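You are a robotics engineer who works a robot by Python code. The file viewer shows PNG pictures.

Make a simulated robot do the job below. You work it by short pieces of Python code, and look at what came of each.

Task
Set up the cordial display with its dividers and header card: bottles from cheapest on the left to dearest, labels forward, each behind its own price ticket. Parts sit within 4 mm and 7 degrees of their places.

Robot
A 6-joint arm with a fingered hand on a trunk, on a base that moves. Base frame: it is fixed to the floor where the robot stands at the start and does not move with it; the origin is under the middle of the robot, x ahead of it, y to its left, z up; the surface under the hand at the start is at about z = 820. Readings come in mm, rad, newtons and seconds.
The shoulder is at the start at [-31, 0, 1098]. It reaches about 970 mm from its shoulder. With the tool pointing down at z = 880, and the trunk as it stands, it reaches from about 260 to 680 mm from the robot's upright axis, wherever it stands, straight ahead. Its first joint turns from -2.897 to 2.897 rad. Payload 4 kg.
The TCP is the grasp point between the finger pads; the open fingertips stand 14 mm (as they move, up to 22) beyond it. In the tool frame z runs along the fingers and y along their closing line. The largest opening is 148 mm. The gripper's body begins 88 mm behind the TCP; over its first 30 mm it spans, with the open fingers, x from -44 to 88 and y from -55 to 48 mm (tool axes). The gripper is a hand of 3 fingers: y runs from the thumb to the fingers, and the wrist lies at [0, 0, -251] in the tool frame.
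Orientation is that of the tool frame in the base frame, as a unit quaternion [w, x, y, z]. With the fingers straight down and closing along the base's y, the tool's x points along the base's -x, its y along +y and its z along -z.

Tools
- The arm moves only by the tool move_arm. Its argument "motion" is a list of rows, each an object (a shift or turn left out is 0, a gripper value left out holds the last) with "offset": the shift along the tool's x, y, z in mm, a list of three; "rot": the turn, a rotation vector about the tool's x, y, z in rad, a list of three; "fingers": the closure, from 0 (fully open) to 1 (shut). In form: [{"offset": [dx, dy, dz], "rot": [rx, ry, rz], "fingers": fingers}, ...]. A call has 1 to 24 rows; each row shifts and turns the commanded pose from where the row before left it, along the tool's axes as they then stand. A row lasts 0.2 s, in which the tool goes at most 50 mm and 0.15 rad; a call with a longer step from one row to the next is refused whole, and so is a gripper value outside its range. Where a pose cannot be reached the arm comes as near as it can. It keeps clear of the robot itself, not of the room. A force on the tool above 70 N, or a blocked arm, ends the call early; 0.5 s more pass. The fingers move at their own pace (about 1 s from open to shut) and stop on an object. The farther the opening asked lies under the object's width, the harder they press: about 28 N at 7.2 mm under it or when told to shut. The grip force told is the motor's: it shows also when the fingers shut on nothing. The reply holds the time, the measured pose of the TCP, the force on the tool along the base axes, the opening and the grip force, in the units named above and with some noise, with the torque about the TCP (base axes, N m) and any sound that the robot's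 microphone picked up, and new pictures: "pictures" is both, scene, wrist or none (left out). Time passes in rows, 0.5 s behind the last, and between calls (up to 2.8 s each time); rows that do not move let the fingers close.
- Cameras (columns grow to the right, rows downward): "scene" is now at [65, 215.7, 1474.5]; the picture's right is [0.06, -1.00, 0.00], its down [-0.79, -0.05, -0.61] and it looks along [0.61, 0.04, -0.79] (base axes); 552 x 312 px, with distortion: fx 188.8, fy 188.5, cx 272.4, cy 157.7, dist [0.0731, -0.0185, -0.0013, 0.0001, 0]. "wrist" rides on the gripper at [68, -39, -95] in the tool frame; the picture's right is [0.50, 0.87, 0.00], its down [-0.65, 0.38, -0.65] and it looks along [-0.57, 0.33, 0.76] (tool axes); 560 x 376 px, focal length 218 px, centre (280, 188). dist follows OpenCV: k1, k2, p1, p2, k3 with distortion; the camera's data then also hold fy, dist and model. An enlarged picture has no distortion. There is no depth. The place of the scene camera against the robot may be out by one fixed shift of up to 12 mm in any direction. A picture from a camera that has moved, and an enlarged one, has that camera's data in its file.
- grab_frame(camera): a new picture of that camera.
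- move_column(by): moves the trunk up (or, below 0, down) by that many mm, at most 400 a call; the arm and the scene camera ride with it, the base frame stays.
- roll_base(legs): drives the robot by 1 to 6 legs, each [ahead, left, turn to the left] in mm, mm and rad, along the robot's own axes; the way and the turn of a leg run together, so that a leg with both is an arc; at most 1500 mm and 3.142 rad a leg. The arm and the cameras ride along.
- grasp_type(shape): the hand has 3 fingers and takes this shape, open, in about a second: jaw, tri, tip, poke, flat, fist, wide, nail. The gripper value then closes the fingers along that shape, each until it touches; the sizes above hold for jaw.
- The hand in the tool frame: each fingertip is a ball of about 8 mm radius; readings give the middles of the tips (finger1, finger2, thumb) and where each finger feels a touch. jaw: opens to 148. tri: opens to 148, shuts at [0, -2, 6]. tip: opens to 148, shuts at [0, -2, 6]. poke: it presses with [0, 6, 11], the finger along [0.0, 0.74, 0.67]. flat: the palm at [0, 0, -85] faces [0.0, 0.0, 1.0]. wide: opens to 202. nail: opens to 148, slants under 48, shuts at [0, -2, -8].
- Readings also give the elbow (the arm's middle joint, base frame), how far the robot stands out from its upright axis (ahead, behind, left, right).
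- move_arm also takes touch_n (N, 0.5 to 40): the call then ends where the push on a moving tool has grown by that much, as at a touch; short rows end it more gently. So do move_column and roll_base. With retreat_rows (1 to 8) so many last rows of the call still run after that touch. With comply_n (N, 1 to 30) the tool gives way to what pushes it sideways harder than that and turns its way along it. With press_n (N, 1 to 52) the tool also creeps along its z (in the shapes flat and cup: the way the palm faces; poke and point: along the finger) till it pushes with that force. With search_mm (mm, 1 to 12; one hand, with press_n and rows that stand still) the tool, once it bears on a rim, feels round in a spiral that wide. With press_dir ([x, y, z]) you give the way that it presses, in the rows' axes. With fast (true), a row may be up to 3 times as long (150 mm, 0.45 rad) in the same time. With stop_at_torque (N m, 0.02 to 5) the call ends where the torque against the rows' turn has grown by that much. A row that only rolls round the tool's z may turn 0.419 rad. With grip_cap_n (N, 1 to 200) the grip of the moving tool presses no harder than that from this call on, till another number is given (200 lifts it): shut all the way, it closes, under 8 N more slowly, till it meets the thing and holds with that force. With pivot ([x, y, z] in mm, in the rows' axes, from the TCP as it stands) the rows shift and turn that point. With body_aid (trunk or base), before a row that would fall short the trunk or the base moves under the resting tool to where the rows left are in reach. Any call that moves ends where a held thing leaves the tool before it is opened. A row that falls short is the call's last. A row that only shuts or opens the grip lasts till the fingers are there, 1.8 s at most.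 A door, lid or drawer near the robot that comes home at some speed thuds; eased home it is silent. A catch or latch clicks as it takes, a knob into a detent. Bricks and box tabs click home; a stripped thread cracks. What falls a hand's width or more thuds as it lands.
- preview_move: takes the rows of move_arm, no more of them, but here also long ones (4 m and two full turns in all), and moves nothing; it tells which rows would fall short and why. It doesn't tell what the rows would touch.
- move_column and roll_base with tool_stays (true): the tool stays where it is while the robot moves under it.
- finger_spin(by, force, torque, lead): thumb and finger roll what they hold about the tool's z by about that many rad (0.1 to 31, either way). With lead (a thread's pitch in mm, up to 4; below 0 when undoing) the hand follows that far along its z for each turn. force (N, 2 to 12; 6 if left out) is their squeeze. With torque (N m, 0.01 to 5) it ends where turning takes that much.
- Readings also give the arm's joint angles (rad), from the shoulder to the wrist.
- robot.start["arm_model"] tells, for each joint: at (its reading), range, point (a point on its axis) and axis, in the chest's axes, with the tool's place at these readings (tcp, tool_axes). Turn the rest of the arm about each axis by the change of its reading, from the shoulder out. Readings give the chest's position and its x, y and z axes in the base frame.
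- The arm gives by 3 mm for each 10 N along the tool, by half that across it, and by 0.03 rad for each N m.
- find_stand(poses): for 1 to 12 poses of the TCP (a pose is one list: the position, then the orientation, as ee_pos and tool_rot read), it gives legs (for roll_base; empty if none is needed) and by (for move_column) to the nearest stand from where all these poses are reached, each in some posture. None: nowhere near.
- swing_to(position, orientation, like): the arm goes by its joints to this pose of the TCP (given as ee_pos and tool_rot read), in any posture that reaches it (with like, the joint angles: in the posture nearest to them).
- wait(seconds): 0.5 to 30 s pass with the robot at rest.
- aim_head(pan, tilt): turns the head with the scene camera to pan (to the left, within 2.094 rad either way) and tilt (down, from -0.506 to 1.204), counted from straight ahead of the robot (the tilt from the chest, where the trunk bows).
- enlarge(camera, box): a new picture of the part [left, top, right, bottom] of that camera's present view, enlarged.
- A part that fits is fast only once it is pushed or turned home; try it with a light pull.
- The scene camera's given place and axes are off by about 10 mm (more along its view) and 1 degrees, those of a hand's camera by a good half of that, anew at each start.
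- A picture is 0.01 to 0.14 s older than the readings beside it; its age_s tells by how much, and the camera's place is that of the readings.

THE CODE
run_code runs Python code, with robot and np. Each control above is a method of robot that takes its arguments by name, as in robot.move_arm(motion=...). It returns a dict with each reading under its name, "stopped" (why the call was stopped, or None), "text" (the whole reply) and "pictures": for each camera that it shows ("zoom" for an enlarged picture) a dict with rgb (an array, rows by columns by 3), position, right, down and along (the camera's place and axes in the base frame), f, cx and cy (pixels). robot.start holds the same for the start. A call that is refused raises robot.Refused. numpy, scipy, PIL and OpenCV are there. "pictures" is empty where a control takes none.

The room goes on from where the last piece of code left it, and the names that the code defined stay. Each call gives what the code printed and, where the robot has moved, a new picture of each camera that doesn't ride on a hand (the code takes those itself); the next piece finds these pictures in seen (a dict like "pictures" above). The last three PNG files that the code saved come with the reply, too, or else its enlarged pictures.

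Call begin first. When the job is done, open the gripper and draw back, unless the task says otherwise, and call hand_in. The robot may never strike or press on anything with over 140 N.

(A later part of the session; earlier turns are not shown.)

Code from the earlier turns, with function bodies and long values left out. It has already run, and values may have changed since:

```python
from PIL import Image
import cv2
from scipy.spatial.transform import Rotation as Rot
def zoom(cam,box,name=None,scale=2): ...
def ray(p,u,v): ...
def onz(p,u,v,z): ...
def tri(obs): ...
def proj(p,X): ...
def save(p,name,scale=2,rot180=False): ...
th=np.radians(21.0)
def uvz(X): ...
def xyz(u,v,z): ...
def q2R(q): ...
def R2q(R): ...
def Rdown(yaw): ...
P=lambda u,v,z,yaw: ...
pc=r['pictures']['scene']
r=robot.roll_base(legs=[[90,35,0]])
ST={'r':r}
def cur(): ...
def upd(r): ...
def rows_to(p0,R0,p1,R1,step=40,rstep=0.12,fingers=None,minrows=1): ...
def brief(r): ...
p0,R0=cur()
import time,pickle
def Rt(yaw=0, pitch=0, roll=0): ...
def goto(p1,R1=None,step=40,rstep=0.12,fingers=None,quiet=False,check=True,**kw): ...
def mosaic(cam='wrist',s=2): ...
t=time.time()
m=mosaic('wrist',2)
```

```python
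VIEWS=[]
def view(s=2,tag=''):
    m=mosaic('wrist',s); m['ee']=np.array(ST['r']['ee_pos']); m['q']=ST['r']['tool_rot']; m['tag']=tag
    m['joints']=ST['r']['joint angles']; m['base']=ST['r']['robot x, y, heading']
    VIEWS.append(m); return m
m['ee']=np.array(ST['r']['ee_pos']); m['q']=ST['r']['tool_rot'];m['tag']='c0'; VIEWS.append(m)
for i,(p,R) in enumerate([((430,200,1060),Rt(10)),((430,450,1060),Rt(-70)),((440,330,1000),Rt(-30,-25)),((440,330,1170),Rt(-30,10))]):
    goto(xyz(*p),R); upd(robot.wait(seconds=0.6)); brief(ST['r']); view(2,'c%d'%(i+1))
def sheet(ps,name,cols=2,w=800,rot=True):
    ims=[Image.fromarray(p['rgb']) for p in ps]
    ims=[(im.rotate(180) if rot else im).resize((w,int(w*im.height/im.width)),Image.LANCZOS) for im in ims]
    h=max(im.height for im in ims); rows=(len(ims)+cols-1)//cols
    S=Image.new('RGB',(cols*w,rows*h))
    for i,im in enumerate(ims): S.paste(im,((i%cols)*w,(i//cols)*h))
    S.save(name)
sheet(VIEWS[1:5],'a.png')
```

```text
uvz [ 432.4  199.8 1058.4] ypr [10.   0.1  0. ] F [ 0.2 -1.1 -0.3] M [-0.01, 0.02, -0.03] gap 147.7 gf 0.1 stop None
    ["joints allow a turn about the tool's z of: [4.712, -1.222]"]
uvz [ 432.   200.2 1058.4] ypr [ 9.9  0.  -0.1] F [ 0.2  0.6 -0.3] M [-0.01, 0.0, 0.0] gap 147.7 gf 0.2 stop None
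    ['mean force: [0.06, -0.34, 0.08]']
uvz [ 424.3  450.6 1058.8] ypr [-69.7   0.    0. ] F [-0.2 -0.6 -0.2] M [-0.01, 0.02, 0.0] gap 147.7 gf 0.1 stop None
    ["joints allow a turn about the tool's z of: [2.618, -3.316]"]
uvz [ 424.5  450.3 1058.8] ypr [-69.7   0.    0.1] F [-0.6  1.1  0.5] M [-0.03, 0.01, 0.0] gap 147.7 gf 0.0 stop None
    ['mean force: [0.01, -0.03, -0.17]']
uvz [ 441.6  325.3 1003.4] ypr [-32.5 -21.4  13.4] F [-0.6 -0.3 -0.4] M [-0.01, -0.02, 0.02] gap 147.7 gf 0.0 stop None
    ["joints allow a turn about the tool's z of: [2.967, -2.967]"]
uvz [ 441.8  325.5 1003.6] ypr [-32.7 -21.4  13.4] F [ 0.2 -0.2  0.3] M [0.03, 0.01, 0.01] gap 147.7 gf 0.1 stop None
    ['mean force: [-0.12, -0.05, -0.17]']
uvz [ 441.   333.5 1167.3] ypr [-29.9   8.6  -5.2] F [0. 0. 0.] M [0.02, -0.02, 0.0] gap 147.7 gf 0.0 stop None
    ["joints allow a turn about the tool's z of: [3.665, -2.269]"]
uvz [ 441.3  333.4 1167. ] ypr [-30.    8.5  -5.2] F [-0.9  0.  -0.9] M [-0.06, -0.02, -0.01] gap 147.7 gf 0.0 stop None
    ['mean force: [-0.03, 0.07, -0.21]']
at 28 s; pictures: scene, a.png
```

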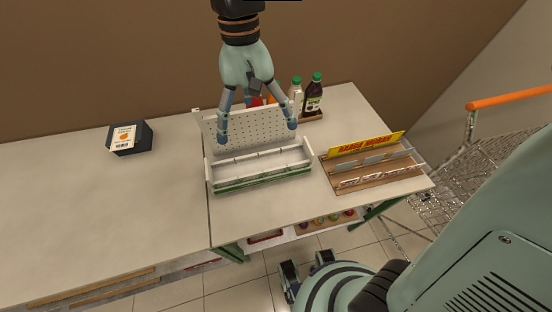

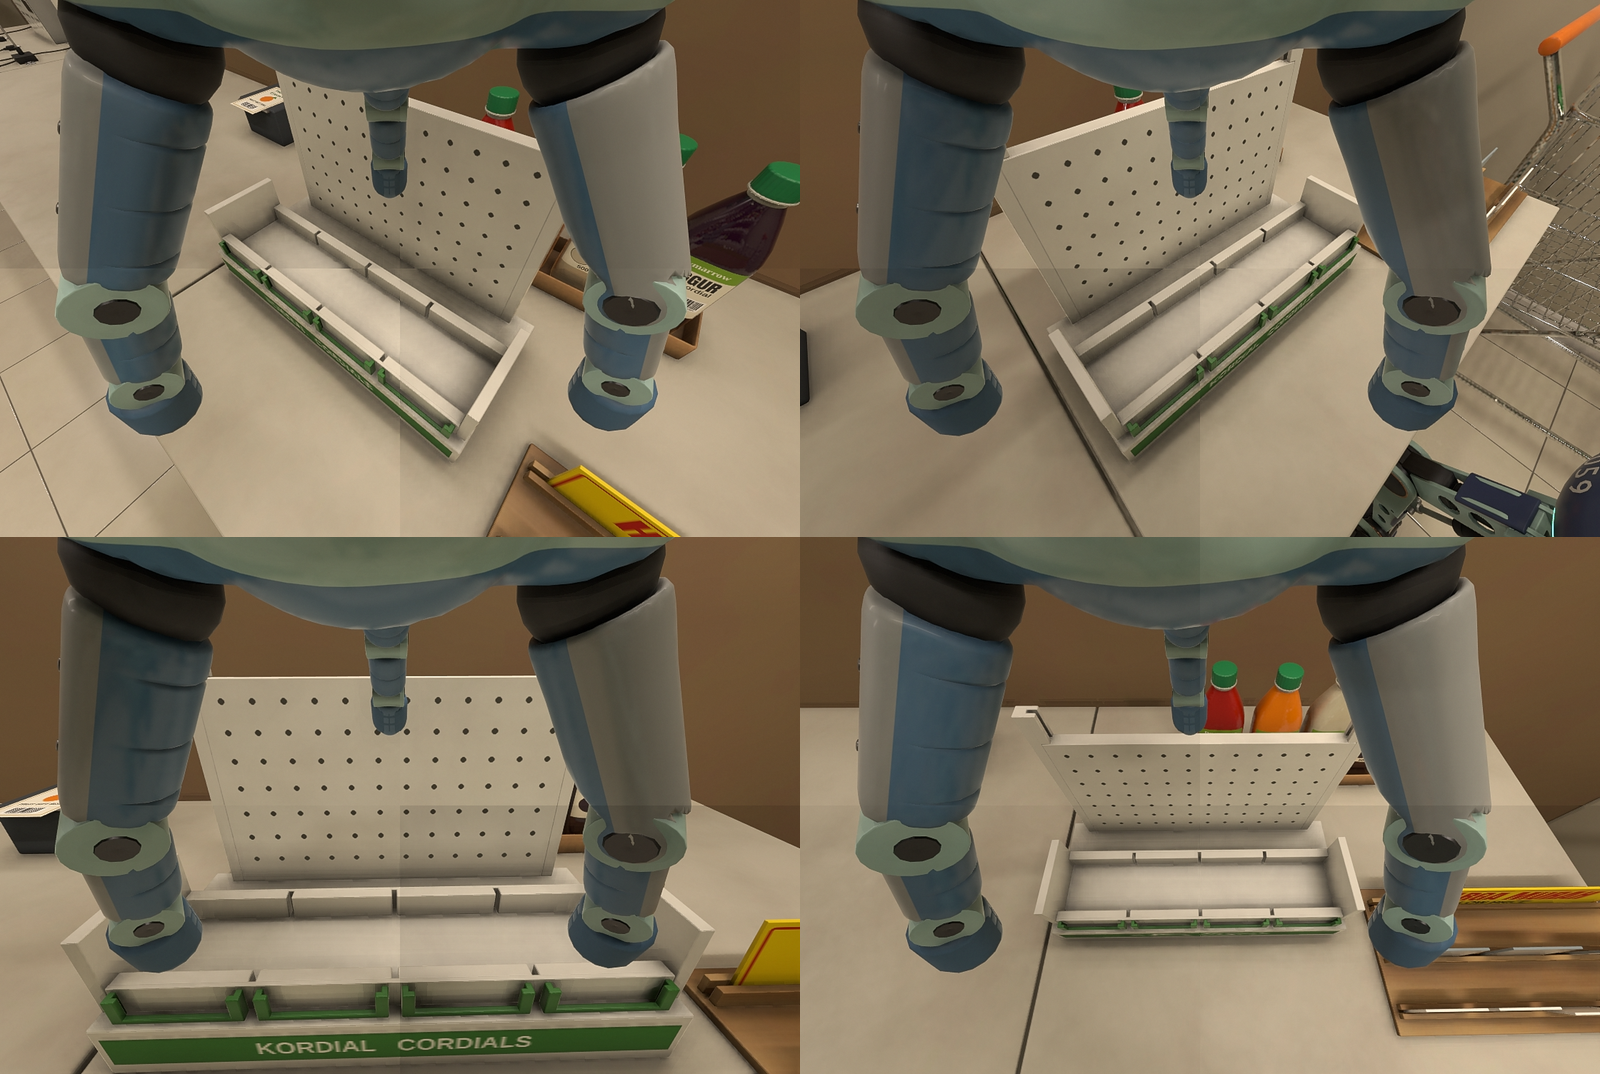

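```python
from scipy.optimize import least_squares
from scipy import ndimage as ndi
def blobs(m):
    g=cv2.cvtColor(m['rgb'],cv2.COLOR_RGB2GRAY).astype(np.float32)
    bg=cv2.medianBlur(g.astype(np.uint8),31).astype(np.float32)
    d=(bg-g)/np.maximum(bg,1)
    lab,n=ndi.label((d>0.3)&(bg>90))
    out=[]
    for i,sl in enumerate(ndi.find_objects(lab)):
        h=sl[0].stop-sl[0].start;w=sl[1].stop-sl[1].start
        a=(lab[sl]==i+1).sum()
        if a<5 or a>250 or max(h,w)>20: continue
        y0,y1,x0,x1=max(sl[0].start-2,0),sl[0].stop+2,max(sl[1].start-2,0),sl[1].stop+2
        ww=np.clip(d[y0:y1,x0:x1]-0.08,0,None)
        ring=d[max(y0-2,0):y1+2,max(x0-2,0):x1+2].copy(); 
        if (lab[max(y0-2,0):y1+2,max(x0-2,0):x1+2]>0).sum()>a: continue
        yy,xx=np.mgrid[0:ww.shape[0],0:ww.shape[1]]
        out.append([(ww*xx).sum()/ww.sum()+x0+.5,(ww*yy).sum()/ww.sum()+y0+.5])
    return np.array(out)
def unrot(m,x,y,W=None):
    H,Wd=m['rgb'].shape[:2]; k=1 if W is None else Wd/W
    return Wd-x*k,H-y*k
V0,V1,V2,V3,V4=VIEWS[:5]
TL=tri([(V0,*unrot(V0,355,196)),(V2,*unrot(V2,1036-800,176,800)),(V3,*unrot(V3,233,701-537,800))])
BL=tri([(V0,*unrot(V0,411,349)),(V2,*unrot(V2,1091-800,297,800)),(V3,*unrot(V3,257,858-537,800))])
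BR=tri([(V0,*unrot(V0,701,346)),(V1,*unrot(V1,496,283,800)),(V3,*unrot(V3,529,854-537,800))])
for a in (TL,BL,BR): print(uvz(a[0]),a[1])
for m in VIEWS: m['blobs']=blobs(m); print(len(m['blobs']))
```

```text
[ 591.4  465.6 1030.9] [4.7, 0.6, 4.7]
[586.5 467.2 886.5] [2.6, 2.4, 0.3]
[590.4 200.8 889.7] [5.4, 6.8, 1.6]
109
93
93
107
109
at 28 s; pictures: none, as the robot has not moved
```

```python
def camRT(p):
    return np.array([p['right'],p['down'],p['along']],float).T, np.array(p['position'],float)
def corr(p,c):
    R,t=camRT(p)
    u_,s_,vt=np.linalg.svd(R);R=u_@vt
    R2=R@Rot.from_rotvec(c[:3]).as_matrix(); t2=t+R@c[3:6]
    q=dict(p); q['right'],q['down'],q['along']=R2.T; q['position']=t2
    if len(c)>6: q['f']=p['f']*(1+c[6])
    return q
def projN(p,X):
    d=np.atleast_2d(X)-p['position']; z=d@p['along']
    return np.stack([p['cx']+p['f']*(d@p['right'])/z, p['cy']+p['f']*(d@p['down'])/z],1)
IJ=np.array([(i,j) for j in range(7) for i in range(12)],float)
def grid(g):
    # g: u,v,z of BL hole, yaw, pitch(lean), roll, dv, dz
    Rg=Rot.from_euler('z',th+g[3]).as_matrix()@Rot.from_euler('yx',g[4:6]).as_matrix()
    L=np.stack([0*IJ[:,0],-IJ[:,0]*g[6],IJ[:,1]*g[7]],1)
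    return xyz(*g[:3])+L@Rg.T
def match(m,G,c):
    P=projN(corr(m,c),G); B=m['blobs']
    best=None
    # search global shift
    for dx in range(-14,15,2):
        for dy in range(-14,15,2):
            D=np.linalg.norm((P+[dx,dy])[:,None]-B[None],axis=2).min(1)
            sc_=np.minimum(D,5).sum()+0.02*np.hypot(dx,dy)
            if best is None or sc_<best[0]: best=(sc_,dx,dy)
    D=np.linalg.norm((P+best[1:])[:,None]-B[None],axis=2)
    k=np.where(D.min(1)<4)[0]; b=D.argmin(1)[k]
    for it in range(3):
        H,_=cv2.findHomography(IJ[k],B[b],cv2.RANSAC,1.5)
        P2=cv2.perspectiveTransform(IJ[None],H)[0]
        D=np.linalg.norm(P2[:,None]-B[None],axis=2); k=np.where(D.min(1)<1.2)[0]; b=D.argmin(1)[k]
    return k,B[b],best[1:],D.min(1)[k].mean()
g0=np.array([588,467,887,0,0,0,24.2,24.0]);c0=np.zeros(7)
M=[match(m,grid(g0),c0) for m in VIEWS]
for a in M: print(len(a[0]),a[2],round(a[3],2))
def res(x,usef=True):
    c=x[:7].copy(); G=grid(x[7:15])
    if not usef: c[6]=0
    return np.concatenate([(projN(corr(m,c),G[a[0]])-a[1]).ravel() for m,a in zip(VIEWS,M)])
for usef in (False,True):
    s=least_squares(res,np.r_[c0,g0],args=(usef,),x_scale=[.01]*3+[1]*3+[.01]+[1]*3+[.01]*3+[.1]*2)
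    with np.printoptions(precision=4): print(s.x, np.sqrt((s.fun**2).mean()))
    i=0
    for a in M:
        e=s.fun[i:i+2*len(a[0])].reshape(-1,2); i+=2*len(a[0]); print(np.round(e.mean(0),2).tolist(),np.round(e.std(0),2).tolist())
```

```text
78 (0, -2) 0.14
76 (4, -6) 0.15
76 (2, 4) 0.15
79 (0, 0) 0.23
84 (2, -4) 0.12
[   0.0035   -0.0088    0.0042   -6.7161    8.2963    0.4336 -181.6635  585.1302  454.7781  895.9388    0.0088   -0.0012   -0.0015   23.7232   23.8257] 0.6952890843523325
[1.29, 0.94] [0.52, 0.16]
[-0.5, -0.54] [0.31, 0.4]
[-0.58, -0.24] [0.36, 0.44]
[0.21, 0.04] [0.36, 0.23]
[-0.41, -0.17] [0.17, 0.24]
[  0.003   -0.0088   0.0041  -6.7167   8.1169  -0.2341   0.0025 585.1886 454.7761 895.8284   0.0089  -0.0017  -0.0016  23.7229  23.8365] 0.6945684167863618
[1.29, 0.95] [0.51, 0.16]
[-0.5, -0.53] [0.3, 0.4]
[-0.58, -0.23] [0.38, 0.44]
[0.21, 0.02] [0.35, 0.23]
[-0.41, -0.17] [0.19, 0.25]
at 28 s; pictures: none, as the robot has not moved
```

```python
CAL=np.array(s.x[:7]);CAL[6]=0
def go(u,v,z,R=None,tol=0.5,n=3,wait=0.5,quiet=False,**kw):
    p=xyz(u,v,z)
    if R is None: R=cur()[1]
    r=goto(p,R,quiet=True,**kw)
    for i in range(n):
        if r['stopped']: break
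        p0,R0=cur()
        if np.linalg.norm(p0-p)<tol and np.linalg.norm(Rot.from_matrix(R0.T@R).as_rotvec())<0.004: break
        r=goto(p,R,quiet=True,check=False)
    if wait and not r['stopped']: r=upd(robot.wait(seconds=wait))
    if not quiet: brief(r)
    return r
def brief(r):
    p=np.array(r['ee_pos']);R=q2R(r['tool_rot'])
    E=Rot.from_euler('z',-th).as_matrix()@R@np.diag([-1,1,-1.])
    e=Rot.from_matrix(E).as_euler('XYZ',degrees=True)[::-1]
    F=r.get('mean force',r['force'])
    print('uvz',uvz(p),'ypr',e,'F',uvz(np.array(F)),'M',r.get('moment'),'gap',r['finger_gap'],'gf',r['grasp_force'],'stop',r['stopped'])
    ex=[l for l in r['text'].split('\n') if not l.startswith(('clock','ee_pos','tool_rot','force','moment','finger_gap','grasp_force','shape','fingertips','joint angles','elbow','trunk travel','robot x','stands out','chest','head pan','joints allow','mean force'))]
    if ex: print('   ',ex)
n0=len(VIEWS)
for i,(p,R) in enumerate([((440,420,1000),Rt(-90)),((440,250,990),Rt(-90,0,15)),((440,330,990),Rt(0)),((450,200,1000),Rt(40,0,0))]):
    go(*p,R); view(2,'d%d'%(i+1))
sheet(VIEWS[n0:],'a.png')
```

```text
uvz [439.1 419.6 999.7] ypr [-90.2   0.   -0. ] F [ 0.1 -0.3 -0. ] M [0.03, 0.01, -0.02] gap 147.7 gf 0.0 stop None
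uvz [440.7 249.1 987.7] ypr [-89.9  -0.2  15.1] F [0.1 0.3 0.4] M [0.01, -0.01, 0.0] gap 147.7 gf 0.1 stop None
uvz [440.  330.8 988.8] ypr [-0.  -0.1 -0. ] F [-0.2  0.6 -0.1] M [0.02, 0.02, 0.02] gap 147.7 gf 0.1 stop None
uvz [450.1 198.7 998.1] ypr [39.8  0.1  0.3] F [-0.2 -0.1  0.1] M [-0.02, 0.01, 0.04] gap 147.7 gf 0.1 stop None
at 45 s; pictures: scene, a.png
```

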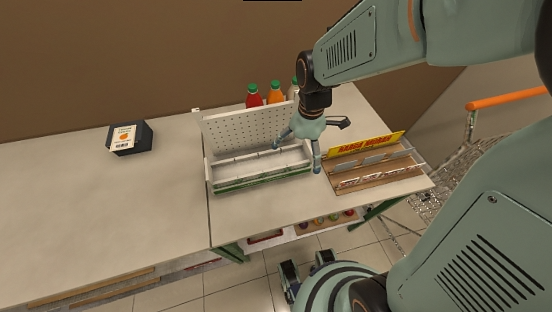

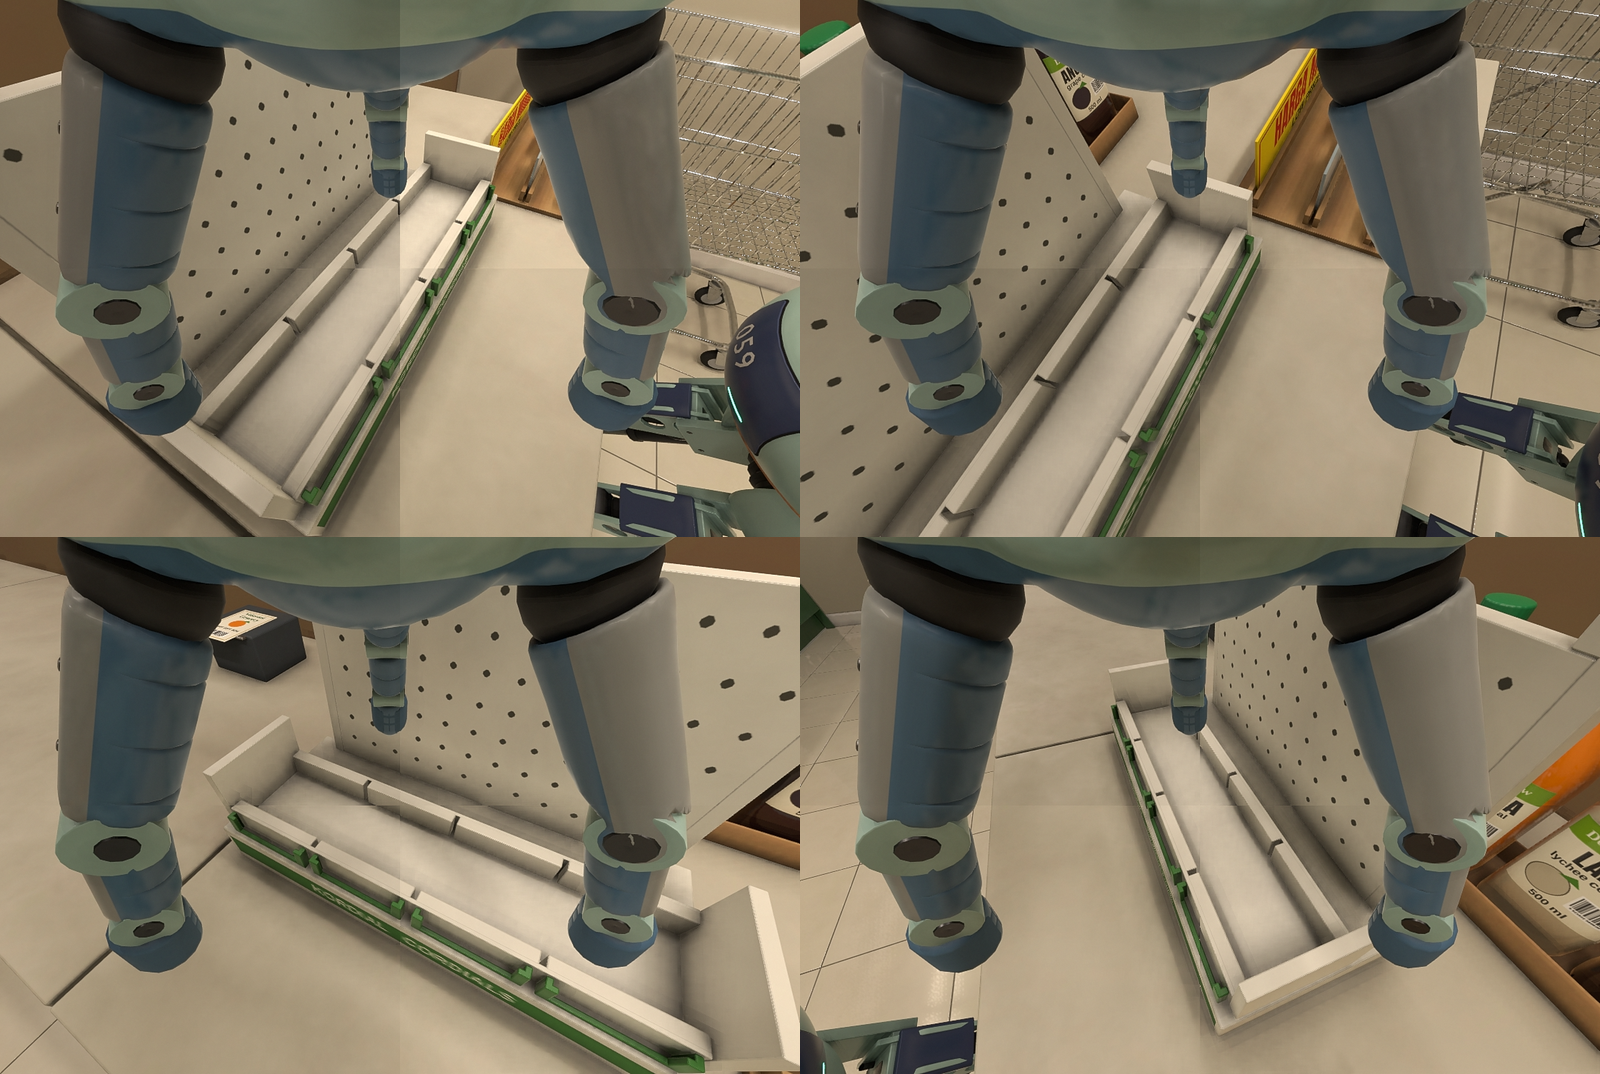

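```python
Gfit=s.x[7:15].copy()
for m in VIEWS[n0:]:
    m['blobs']=blobs(m)
    M.append(match(m,grid(Gfit),CAL)); print(len(M[-1][0]),M[-1][2:])
for usef in (True,False):
    s=least_squares(res,np.r_[CAL,Gfit],args=(usef,),x_scale=[.01]*3+[1]*3+[.01]+[1]*3+[.01]*3+[.1]*2)
    with np.printoptions(precision=4): print(s.x, np.sqrt((s.fun**2).mean()))
    i=0
    for a in M:
        e=s.fun[i:i+2*len(a[0])].reshape(-1,2); i+=2*len(a[0]); print(np.round(e.mean(0),2).tolist(),np.round(e.std(0),2).tolist())
brief(ST['r'])
for k in range(3):
    brief(upd(robot.move_arm(motion=[{'offset':[0,0,0]}])))
for d in ([0,0,-1],[0,0,-1],[0,0,-1],[0,0,1],[0,0,1],[1,0,0],[1,0,0],[-1,0,0],[-1,0,0]):
    p0,R0=cur(); r=upd(robot.move_arm(motion=[{'offset':d}])); print(d,R0.T@(cur()[0]-p0),r['chest position'],r['robot x, y, heading'])
```

```text
50 ((-8, -2), np.float64(0.2064641921062633))
30 ((-12, -2), np.float64(0.29318677467463616))
42 ((2, 0), np.float64(0.2674468131005114))
54 ((4, -2), np.float64(0.15586130499175196))
[  0.0075  -0.0138   0.008   -4.0766   7.7883  -4.4854  -0.0034 583.9227 457.6114 894.3235   0.0059   0.0027  -0.0009  24.1043  24.2616] 1.114692740763747
[1.41, 0.4] [0.39, 0.17]
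[0.35, -0.82] [0.34, 0.52]
[-2.09, -1.33] [0.64, 0.29]
[-0.66, 0.76] [0.27, 0.41]
[-0.34, 0.48] [0.2, 0.27]
[2.0, -0.34] [0.59, 0.3]
[-0.16, 1.18] [0.59, 0.39]
[0.45, -1.18] [0.97, 0.38]
[-0.51, 1.08] [0.35, 0.64]
[  0.0069  -0.014    0.0081  -3.9954   7.7279  -5.2631 -36.3107 583.9443 457.5179 894.4209   0.0056   0.0029  -0.0011  24.0912  24.254 ] 1.1178679716214177
[1.42, 0.41] [0.34, 0.18]
[0.38, -0.8] [0.35, 0.55]
[-2.09, -1.3] [0.61, 0.28]
[-0.68, 0.74] [0.27, 0.44]
[-0.34, 0.38] [0.26, 0.31]
[2.04, -0.3] [0.52, 0.29]
[-0.14, 1.16] [0.45, 0.35]
[0.43, -1.19] [1.12, 0.4]
[-0.58, 1.12] [0.32, 0.63]
uvz [450.1 198.7 998.1] ypr [39.8  0.1  0.3] F [-0.2 -0.1  0.1] M [-0.02, 0.01, 0.04] gap 147.7 gf 0.1 stop None
uvz [450.1 198.7 998.1] ypr [39.9 -0.1  0.4] F [ 0.1  0.  -0.1] M [0.01, 0.0, -0.01] gap 147.7 gf 0.1 stop None
uvz [450.1 198.7 998.1] ypr [39.9 -0.1  0.4] F [-0.4 -0.   0. ] M [-0.02, -0.02, -0.02] gap 147.7 gf 0.0 stop None
uvz [450.1 198.7 998.1] ypr [39.9  0.1  0.6] F [ 0.4  0.7 -0.1] M [0.02, 0.0, 0.0] gap 147.7 gf 0.0 stop None
[0, 0, -1] [-1.2  0.4 -3.3] [-41.8, 188.5, 1104.2] [13.8, 208.3, 0.359]
[0, 0, -1] [0.4 1.  2.3] [-41.8, 188.5, 1104.2] [13.8, 208.2, 0.359]
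[0, 0, -1] [-0.7 -2.1 -3.5] [-41.7, 188.5, 1104.2] [13.8, 208.2, 0.359]
[0, 0, 1] [1.7 0.2 1.7] [-41.8, 188.5, 1104.2] [13.8, 208.3, 0.359]
[0, 0, 1] [-0.3 -0.5  1.5] [-41.8, 188.5, 1104.2] [13.8, 208.2, 0.359]
[1, 0, 0] [0. 0. 0.] [-41.8, 188.5, 1104.2] [13.8, 208.2, 0.359]
[1, 0, 0] [-0.1 -1.1  0.4] [-41.8, 188.5, 1104.2] [13.8, 208.3, 0.359]
[-1, 0, 0] [ 0.6  0.7 -0.8] [-41.8, 188.5, 1104.2] [13.8, 208.2, 0.359]
[-1, 0, 0] [-0.9  2.  -0.5] [-41.8, 188.5, 1104.2] [13.8, 208.2, 0.359]
at 50 s; pictures: scene
```

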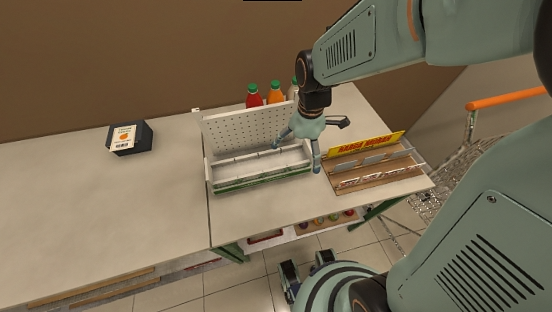

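```python
CAL=np.array(s.x[:7]);CAL[6]=0;Gfit=s.x[7:15].copy()
go(450,330,1010,Rt(-30,-10))
def snap(box):
    p=dict(robot.enlarge(camera='wrist',box=box)['pictures']['zoom']); p['ee']=np.array(ST['r']['ee_pos']);p['q']=ST['r']['tool_rot'];return p
def pnp(m):
    m['blobs']=blobs(m); G=grid(Gfit); k,B,_,_=match(m,G,CAL); mc=corr(m,CAL)
    s=least_squares(lambda c:(projN(corr(mc,c),G[k])-B).ravel(),np.zeros(6),x_scale=[.01]*3+[1]*3)
    s2=least_squares(lambda c:(projN(corr(mc,np.r_[0,0,0,c]),G[k])-B).ravel(),np.zeros(3))
    return corr(mc,s.x),s.x,len(k),np.sqrt((s.fun**2).mean()),s2.x
L=[]
for d in ([0,0,0],[0,0,0],[0,0,0],[0,0,-1],[0,0,-1],[0,0,1],[0,0,1],[1,0,0],[1,0,0],[-1,0,0],[-1,0,0],[0,1,0],[0,1,0],[0,0,0]):
    r=upd(robot.move_arm(motion=[{'offset':d}]))
    m=snap([140,130,420,318]); pc_,x,n,e,x2=pnp(m)
    Rc,tc=camRT(pc_); Rn,tn=camRT(corr(m,CAL))
    tcp=tc+Rc@(Rn.T@(m['ee']-tn))
    L.append((m,tcp,Rc))
    with np.printoptions(precision=2): print(d,'read',uvz(m['ee']),'vis',uvz(tcp),'drot',np.degrees(x[:3]),'visrot',np.degrees(Rot.from_matrix(L[0][2].T@Rc).as_rotvec()),n,round(e,2))
```

```text
uvz [ 448.3  331.7 1009.2] ypr [-30.2  -9.8   0.4] F [-0.2 -0.2  0. ] M [0.0, 0.01, 0.0] gap 147.7 gf 0.0 stop None
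[0, 0, 0] read [ 448.33  331.66 1009.2 ] vis [ 449.11  332.02 1009.57] drot [ 0.24  0.03 -0.04] visrot [0. 0. 0.] 75 0.17
[0, 0, 0] read [ 448.28  331.79 1009.2 ] vis [ 449.04  332.17 1009.57] drot [ 0.24  0.03 -0.04] visrot [-0.  0. -0.] 75 0.17
[0, 0, 0] read [ 448.33  331.66 1009.2 ] vis [ 449.15  332.11 1009.57] drot [ 0.24  0.03 -0.04] visrot [-0.  0. -0.] 75 0.17
[0, 0, -1] read [ 450.96  332.37 1011.7 ] vis [ 450.43  331.97 1012.42] drot [ 0.26 -0.01 -0.06] visrot [-0.02  0.01  0.  ] 75 0.17
[0, 0, -1] read [ 450.43  330.43 1012.2 ] vis [ 450.72  330.05 1012.16] drot [ 0.22 -0.01 -0.06] visrot [-0.    0.01 -0.  ] 75 0.17
[0, 0, 1] read [ 450.35  331.32 1010.2 ] vis [ 450.39  330.73 1010.82] drot [ 0.22 -0.02  0.02] visrot [ 0.02 -0.   -0.  ] 75 0.17
[0, 0, 1] read [ 451.7   330.37 1009.4 ] vis [ 451.62  330.42 1009.82] drot [ 0.32 -0.05 -0.01] visrot [ 0.03  0.   -0.02] 75 0.17
[1, 0, 0] read [ 447.8   331.11 1009.4 ] vis [ 448.21  330.74 1009.92] drot [ 0.25  0.   -0.02] visrot [ 0.   -0.01  0.01] 75 0.17
[1, 0, 0] read [ 448.82  331.8  1009.5 ] vis [ 449.77  331.62 1009.39] drot [ 0.27 -0.06 -0.03] visrot [ 0.03 -0.01 -0.  ] 75 0.17
[-1, 0, 0] read [ 448.78  331.7  1009.5 ] vis [ 449.72  331.5  1009.26] drot [ 0.26 -0.06 -0.03] visrot [ 0.02 -0.   -0.01] 75 0.17
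[-1, 0, 0] read [ 450.21  331.8  1009.6 ] vis [ 449.84  331.01 1010.04] drot [ 0.25  0.08 -0.1 ] visrot [-0.    0.01 -0.01] 75 0.17
[0, 1, 0] read [ 450.11  331.83 1009.5 ] vis [ 449.82  331.02 1009.9 ] drot [ 0.25  0.08 -0.09] visrot [ 0.01  0.   -0.  ] 75 0.17
[0, 1, 0] read [ 450.45  332.99 1010.3 ] vis [ 451.82  332.94 1010.66] drot [ 0.22 -0.05  0.08] visrot [ 0.01 -0.    0.  ] 75 0.17
[0, 0, 0] read [ 450.42  332.9  1010.2 ] vis [ 451.84  332.9  1010.54] drot [ 0.22 -0.05  0.07] visrot [ 0.01 -0.   -0.  ] 75 0.17
at 61 s; pictures: scene, 156_zoom.png, 158_zoom.png, 160_zoom.png
```

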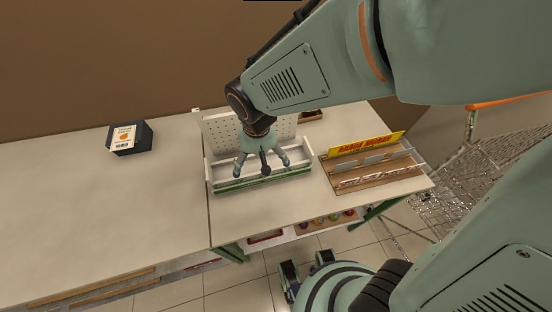

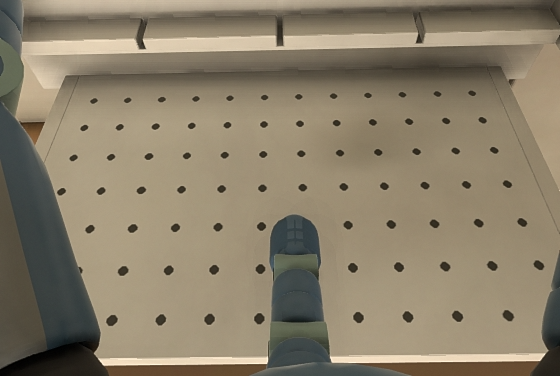

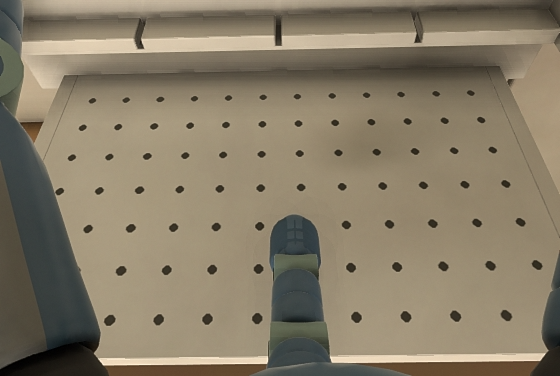

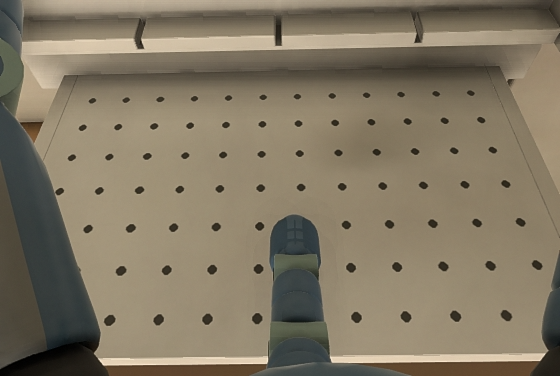

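```python
for i in (0,4,8): 
    m=L[i][0]; m['tag']='l'; VIEWS.append(m); M.append(match(m,grid(Gfit),CAL))
def toolperturb(p,ee,d):
    # world-axes rotation about TCP and shift
    R,t=camRT(p); dR=Rot.from_rotvec(d[:3]).as_matrix()
    q=dict(p); q['right'],q['down'],q['along']=(dR@R).T; q['position']=ee+dR@(t-ee)+d[3:]; return q
def resBA(x,usef):
    c=x[:7].copy(); G=grid(x[7:15]); D=x[15:].reshape(-1,6)
    if not usef: c[6]=0
    o=[(projN(toolperturb(corr(m,c),m['ee'],d),G[a[0]])-a[1]).ravel()/0.2 for m,a,d in zip(VIEWS,M,D)]
    o.append((D[:,:3]/0.0015).ravel()); o.append((D[:,3:]/0.6).ravel()); o.append([x[6]/0.01])
    return np.concatenate(o)
n=len(VIEWS)
for usef in (True,False):
    s=least_squares(resBA,np.r_[CAL,Gfit,np.zeros(6*n)],args=(usef,),x_scale='jac')
    cov=np.linalg.pinv(s.jac.T@s.jac)
    with np.printoptions(precision=4): print(s.x[:15],'\n',np.sqrt(np.diag(cov))[:15], np.sqrt((s.fun**2).mean()))
    D=s.x[15:].reshape(-1,6)
    with np.printoptions(precision=2):
        for m,d in zip(VIEWS,D): print(m['tag'],np.degrees(uvz(d[:3])),uvz(d[3:]))
```

```text
[  0.0058  -0.0095   0.0038  -4.6982   7.0474  -4.2476   0.0004 582.8809 458.1332 894.4134   0.0123   0.0001  -0.0005  24.0257  24.1409] 
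 [0.0008 0.0014 0.0016 0.4376 0.7473 1.0021 0.0005 0.4766 0.493  1.1    0.002  0.0008 0.0007 0.057  0.0571] 0.7653888984517246
c0 [-0.06 -0.02  0.06] [ 0.74  0.79 -0.36]
c1 [ 0.06 -0.03 -0.02] [-0.89 -0.46  0.19]
c2 [-0.06  0.11 -0.03] [-1.21 -1.28 -1.19]
c3 [-0.02 -0.01 -0.03] [-0.39  0.05  0.54]
c4 [-0.    0.01 -0.03] [-0.32 -0.29  0.63]
d1 [-0.02 -0.03  0.03] [0.36 0.74 0.08]
d2 [ 0.06 -0.04 -0.01] [ 0.23 -0.23  0.57]
d3 [ 0.02  0.06 -0.03] [ 0.66  0.37 -0.78]
d4 [ 0.05 -0.06 -0.07] [ 0.22 -0.09  1.26]
l [0.05 0.02 0.06] [ 0.31  0.56 -0.02]
l [0.01 0.01 0.05] [-0.2  -0.17 -0.42]
l [ 0.01  0.05 -0.  ] [ 0.48  0.01 -0.5 ]
[  0.0058  -0.0095   0.0038  -4.7036   7.0394  -4.2211  -0.     582.8803 458.1611 894.4204   0.0123   0.0001  -0.0005  24.0309  24.1435] 
 [0.0008 0.0014 0.0016 0.4375 0.7471 1.0011 0.01   0.4766 0.4915 1.0997 0.002  0.0008 0.0007 0.0565 0.057 ] 0.7655922564188603
c0 [-0.06 -0.02  0.07] [ 0.74  0.79 -0.37]
c1 [ 0.06 -0.03 -0.02] [-0.87 -0.46  0.19]
c2 [-0.06  0.12 -0.03] [-1.19 -1.28 -1.19]
c3 [-0.02 -0.01 -0.02] [-0.38  0.05  0.53]
c4 [-0.    0.01 -0.03] [-0.31 -0.29  0.62]
d1 [-0.02 -0.02  0.02] [0.36 0.74 0.09]
d2 [ 0.06 -0.04 -0.02] [ 0.2  -0.24  0.59]
d3 [ 0.02  0.06 -0.03] [ 0.64  0.38 -0.78]
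d4 [ 0.05 -0.06 -0.06] [ 0.22 -0.09  1.27]
l [0.05 0.01 0.07] [ 0.32  0.56 -0.03]
l [0.01 0.   0.05] [-0.19 -0.17 -0.42]
l [ 0.01  0.04 -0.  ] [ 0.48  0.01 -0.51]
at 61 s; pictures: none, as the robot has not moved
```

```python
CAL=np.array(s.x[:7]);CAL[6]=0;Gfit=s.x[7:15].copy(); Gfit[4:6]=0
RV=[toolperturb(corr(m,CAL),m['ee'],d) for m,d in zip(VIEWS,D)]
class Fr:
    def __init__(s,o,yaw): s.o=np.array(o,float); s.yaw=yaw; s.R=Rot.from_euler('z',yaw).as_matrix()
    def w(s,a,b=None,z=None):
        X=np.array(a,float) if b is None else np.array([a,b,z],float)
        return X@s.R.T+s.o
    def l(s,X): return (np.array(X,float)-s.o)@s.R
    def Rt(s,yaw=0,pitch=0,roll=0): return Rot.from_euler('z',s.yaw-th).as_matrix()@Rt(yaw,pitch,roll)
G=grid(Gfit); o=G.mean(0); o[2]=0
DF=Fr(o,th+Gfit[3]); print(uvz(o))
def regfit(m,fr=None):
    # m: raw picture with the pegboard; returns tool perturbation d
    m['blobs']=blobs(m); G=grid(Gfit); k,B,_,_=match(m,G,CAL); mc=corr(m,CAL)
    f=lambda d:np.r_[(projN(toolperturb(mc,m['ee'],d),G[k])-B).ravel()/0.25,d[:3]/0.0015,d[3:]/1.0]
    s=least_squares(f,np.zeros(6),x_scale='jac')
    return s.x,len(k),np.sqrt((s.fun[:-6]**2).mean())*0.25
def fix(p,d=np.zeros(6)): return toolperturb(corr(p,CAL),p['ee'],d)
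def boxfor(X,s=4,cam='wrist'):
    p=fix(snap_raw()); c=proj(p,X); w,h=560/s,376/s
    l=np.clip(c[0]-w/2,0,560-w);t=np.clip(c[1]-h/2,0,376-h); return [float(l),float(t),float(l+w),float(t+h)]
def snap_raw():
    p=dict(robot.grab_frame(camera='wrist')['pictures']['wrist']); p['ee']=np.array(ST['r']['ee_pos']);p['q']=ST['r']['tool_rot'];return p
def flip(p):
    q=dict(p); H,W=p['rgb'].shape[:2]; q['rgb']=p['rgb'][::-1,::-1].copy(); q['right']=-np.array(p['right']);q['down']=-np.array(p['down']);q['cx']=W-p['cx'];q['cy']=H-p['cy'];return q
def scl(p,k):
    q=dict(p); H,W=p['rgb'].shape[:2]; q['rgb']=cv2.resize(p['rgb'],(int(W*k),int(H*k)),interpolation=cv2.INTER_CUBIC); q['f']=p['f']*k;q['cx']=p['cx']*k;q['cy']=p['cy']*k;return q
def look(X,s=4,d=np.zeros(6),k=2):
    return scl(flip(fix(snap(boxfor(X,s)),d)),k)
def out(p,name): Image.fromarray(p['rgb']).save(name)
go(450,330,960,Rt(-30,-5))
m=view(2,'e1'); d,n,e=regfit(m); print(d[3:],n,e); RV.append(fix(m,d))
E1=look(DF.w(-135,0,855),4,d); out(E1,'a.png')
E1b=look(DF.w(-45,0,855),4,d); out(E1b,'b.png')
out(flip(RV[-1]),'c.png'); E1m=flip(RV[-1])
```

```text
[584.5 326.    0. ]
uvz [451.2 330.5 958.2] ypr [-30.   -4.8  -0.1] F [-0.1  0.1 -0.2] M [0.0, 0.0, -0.02] gap 147.7 gf 0.1 stop None
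[-0.1  0.7  1.3] 48 0.18347343432139557
at 64 s; pictures: scene, a.png, b.png, c.png
```

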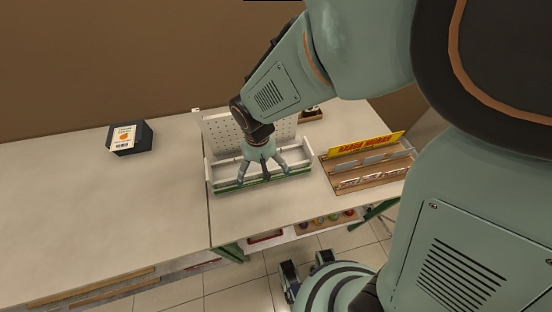

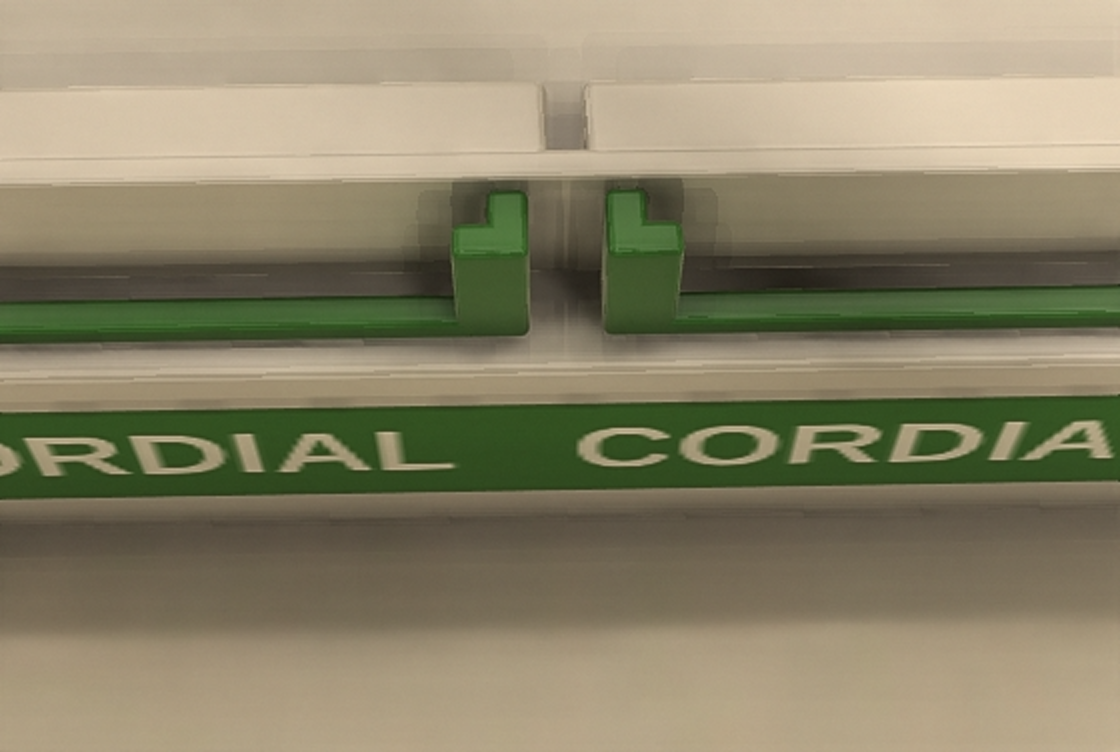

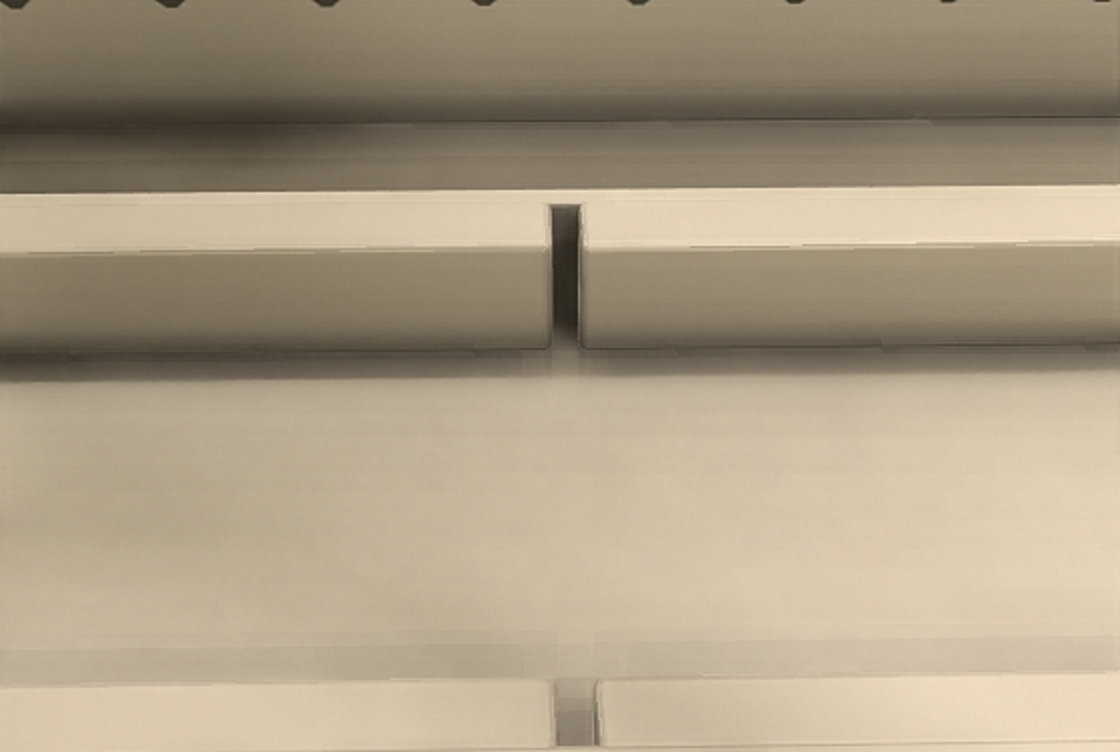

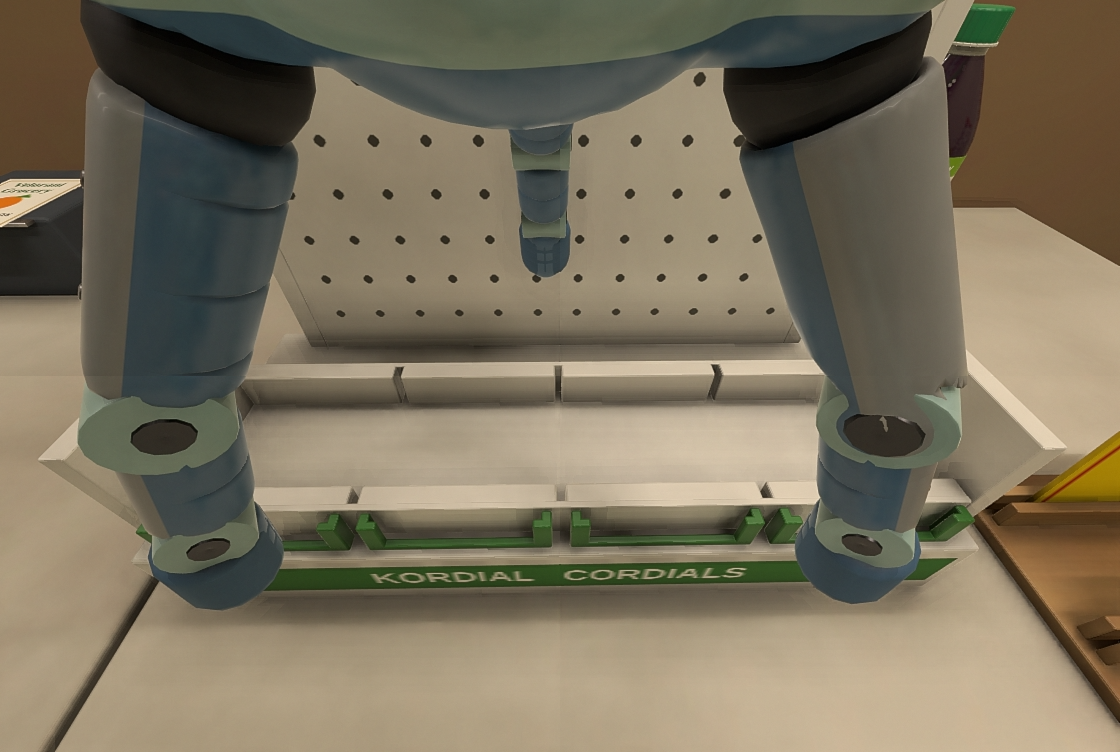

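```python
go(450,400,950,Rt(-75,0))
m=view(2,'e2'); d,n,e=regfit(m); print(d[3:],n,e); RV.append(fix(m,d))
E2=look(DF.w(-135,0,855),4,d); out(E2,'a.png')
E2b=look(DF.w(-45,0,855),4,d); out(E2b,'b.png')
E2m=flip(RV[-1])
go(400,330,930,Rt(-30,-30))
m=view(2,'e3'); d,n,e=regfit(m); print(d[3:],n,e); RV.append(fix(m,d))
E3=look(DF.w(-135,0,855),4,d); out(E3,'c.png');E3m=flip(RV[-1])
```

```text
uvz [450.6 400.5 950.5] ypr [-74.6  -0.2  -0.2] F [-0.1  0.2 -0.2] M [0.04, 0.01, 0.01] gap 147.7 gf 0.0 stop None
[ 0.1  0.5 -0. ] 31 0.16824932055751296
Traceback (most recent call last):
  File "code20", line 7, in <module>
    go(400,330,930,Rt(-30,-30))
    ~~^^^^^^^^^^^^^^^^^^^^^^^^^
  File "code15", line 6, in go
    r=goto(p,R,quiet=True,**kw)
  File "code11", line 15, in goto
    raise RuntimeError(t)
RuntimeError: would fall short: row 8 (row 8: joint 3 at its end (1 is at the shoulder); short by 8.0 mm and 0.087 rad; the last pose is in reach with the trunk moved by -50.0 mm; with body_aid the robot looks for a place from which the rows are in reach)
fingertips at the last pose, as now bent (base frame): [[199.0, 505.0, 904.0], [323.0, 477.0, 966.0], [249.0, 372.0, 904.0]]
at 68 s; pictures: scene, a.png, b.png
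```

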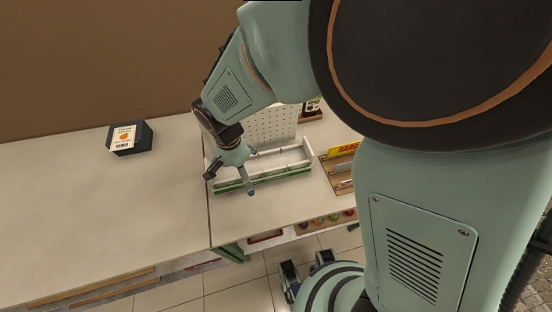

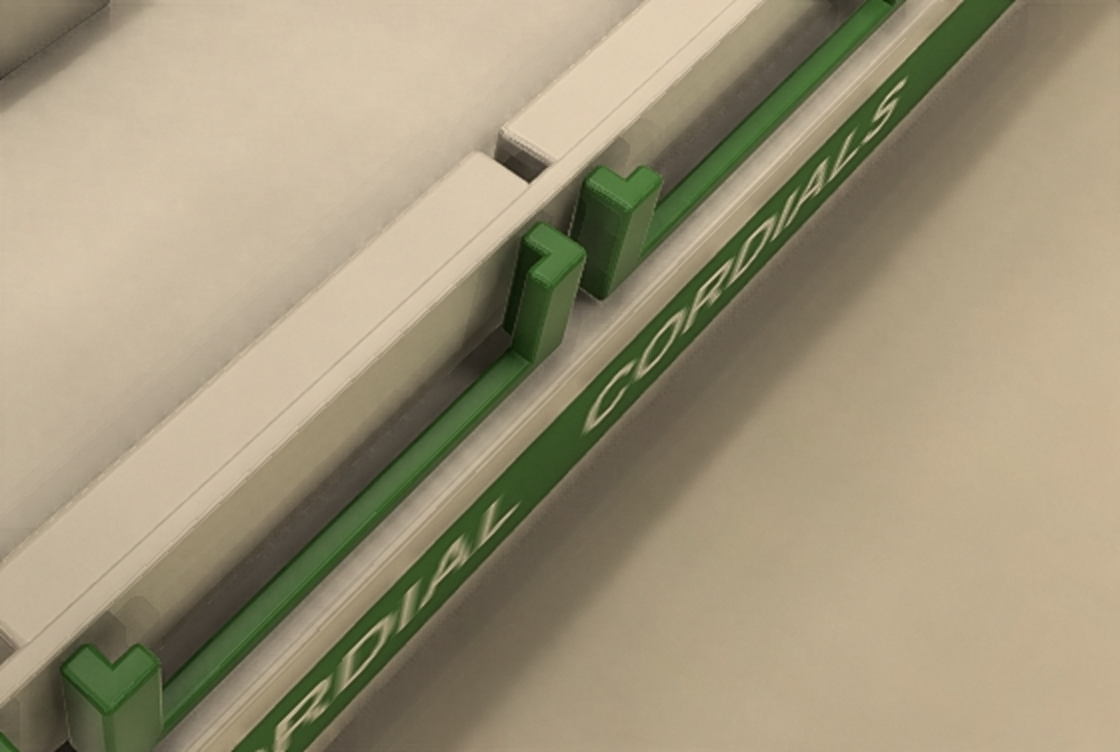

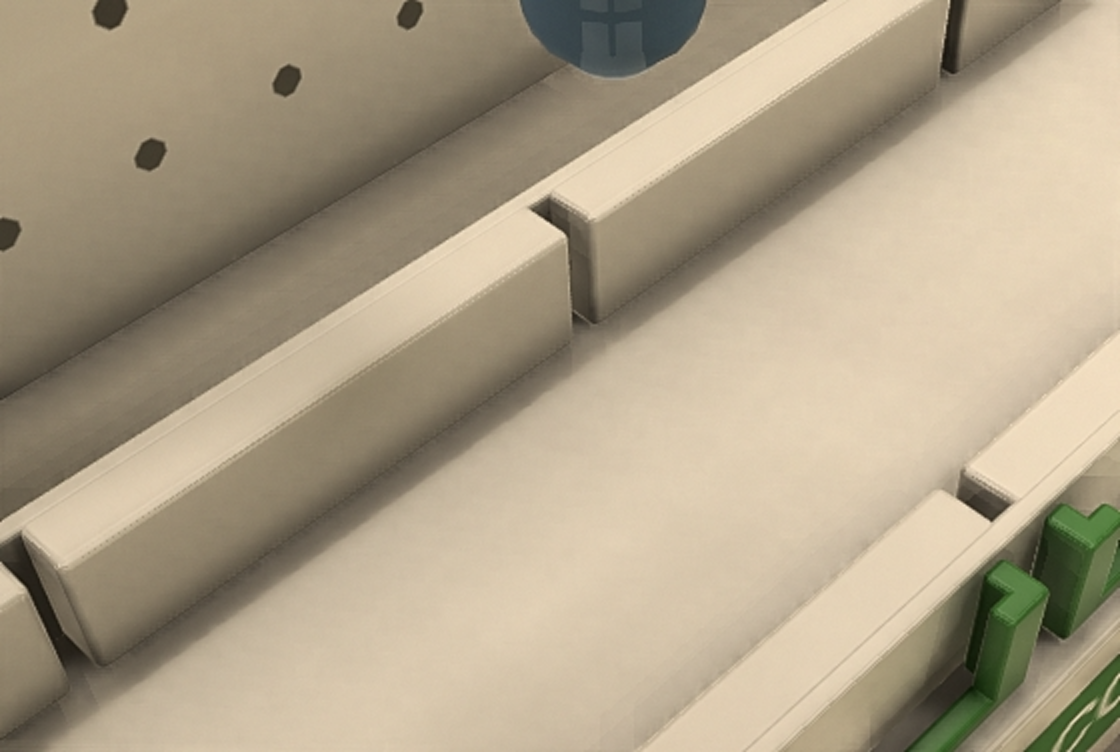

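```python
def T(name,*obs,fr=None):
    X,e=tri(list(obs)); print(name,(fr or DF).l(X),e); return (fr or DF).l(X)
T('front slot L outer(top, wall side)',(E1,545,150),(E2,530,184))
T('front slot R outer',(E1,587,150),(E2,552,165))
T('front slot L inner',(E1,544,84),(E2,478,150))
T('front slot R inner',(E1,586,84),(E2,501,129))
T('Lpost inner corner',(E1,489,226),(E2,548,253))
T('Lpost front outer',(E1,527,252),(E2,585,252))
T('Lpost lip end front',(E1,454,253),(E2,549,283))
T('Lpost lip end back',(E1,454,228),(E2,526,272))
T('Lpost back inner',(E1,490,192),(E2,523,239))
T('Rpost inner corner',(E1,645,224),(E2,625,180))
T('Rpost front outer',(E1,608,251),(E2,626,211))
T('Lpost bottom outer',(E1,528,334),(E2,563,338))
T('Rpost bottom outer',(E1,606,333),(E2,603,300))
T('back slot L end',(E1b,549,205),(E2b,529,208))
T('back slot R end',(E1b,584,205),(E2b,551,196))
T('back slot L mouth',(E1b,549,247),(E2b,567,236))
T('back slot R mouth',(E1b,584,247),(E2b,594,221))
T('back slot L bottom',(E1b,551,348),(E2b,572,340))
T('back slot R bottom',(E1b,583,348),(E2b,596,323))
T('back slot1 R end',(E1m,403,366),(E2b,24,532))
T('back slot1 R mouth',(E1m,402,376),(E2b,62,570))
T('back slot3 R bottom',(E1m,716,399),(E2b,955,72))
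T('holder2 left post inner corner',(E1m,366,523),(E2,112,668))
def onzl(p,x,y,z,fr=None): return (fr or DF).l(onz(p,x,y,z))
```

```text
front slot L outer(top, wall side) [-124.7    2.2  888.8] [0.1, 0.1]
front slot R outer [-124.7   -2.2  888.7] [0.1, 0.1]
front slot L inner [-116.7    2.2  888.7] [0.1, 0.1]
front slot R inner [-116.8   -2.3  888.8] [0.0, 0.0]
Lpost inner corner [-132.2    8.   887.2] [0.1, 0.1]
Lpost front outer [-134.8    4.2  886.4] [0.1, 0.1]
Lpost lip end front [-135.    11.5  887.2] [0.1, 0.1]
Lpost lip end back [-131.9   11.6  886.5] [0.2, 0.2]
Lpost back inner [-128.4    8.   886.8] [0.1, 0.1]
Rpost inner corner [-132.    -8.   886.8] [0.0, 0.0]
Rpost front outer [-134.9   -4.1  886.8] [0.0, 0.0]
Lpost bottom outer [-135.2    4.2  868.4] [0.1, 0.1]
Rpost bottom outer [-135.3   -4.3  868.4] [0.0, 0.0]
back slot L end [-42.1   2.3 889.1] [0.0, 0.0]
back slot R end [-41.4  -2.6 888.2] [0.2, 0.2]
back slot L mouth [-50.    2.3 888.7] [0.0, 0.0]
back slot R mouth [-50.6  -2.4 889.1] [0.1, 0.1]
back slot L bottom [-49.6   2.1 867.8] [0.1, 0.1]
back slot R bottom [-50.1  -2.5 868.4] [0.0, 0.0]
back slot1 R end [-42.8  85.4 890.1] [0.3, 0.3]
back slot1 R mouth [-49.2  84.9 888.3] [0.6, 0.6]
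back slot3 R bottom [-48.8 -91.7 867.3] [0.3, 0.3]
holder2 left post inner corner [-132.3   79.7  887. ] [0.1, 0.1]
at 68 s; pictures: none, as the robot has not moved
```

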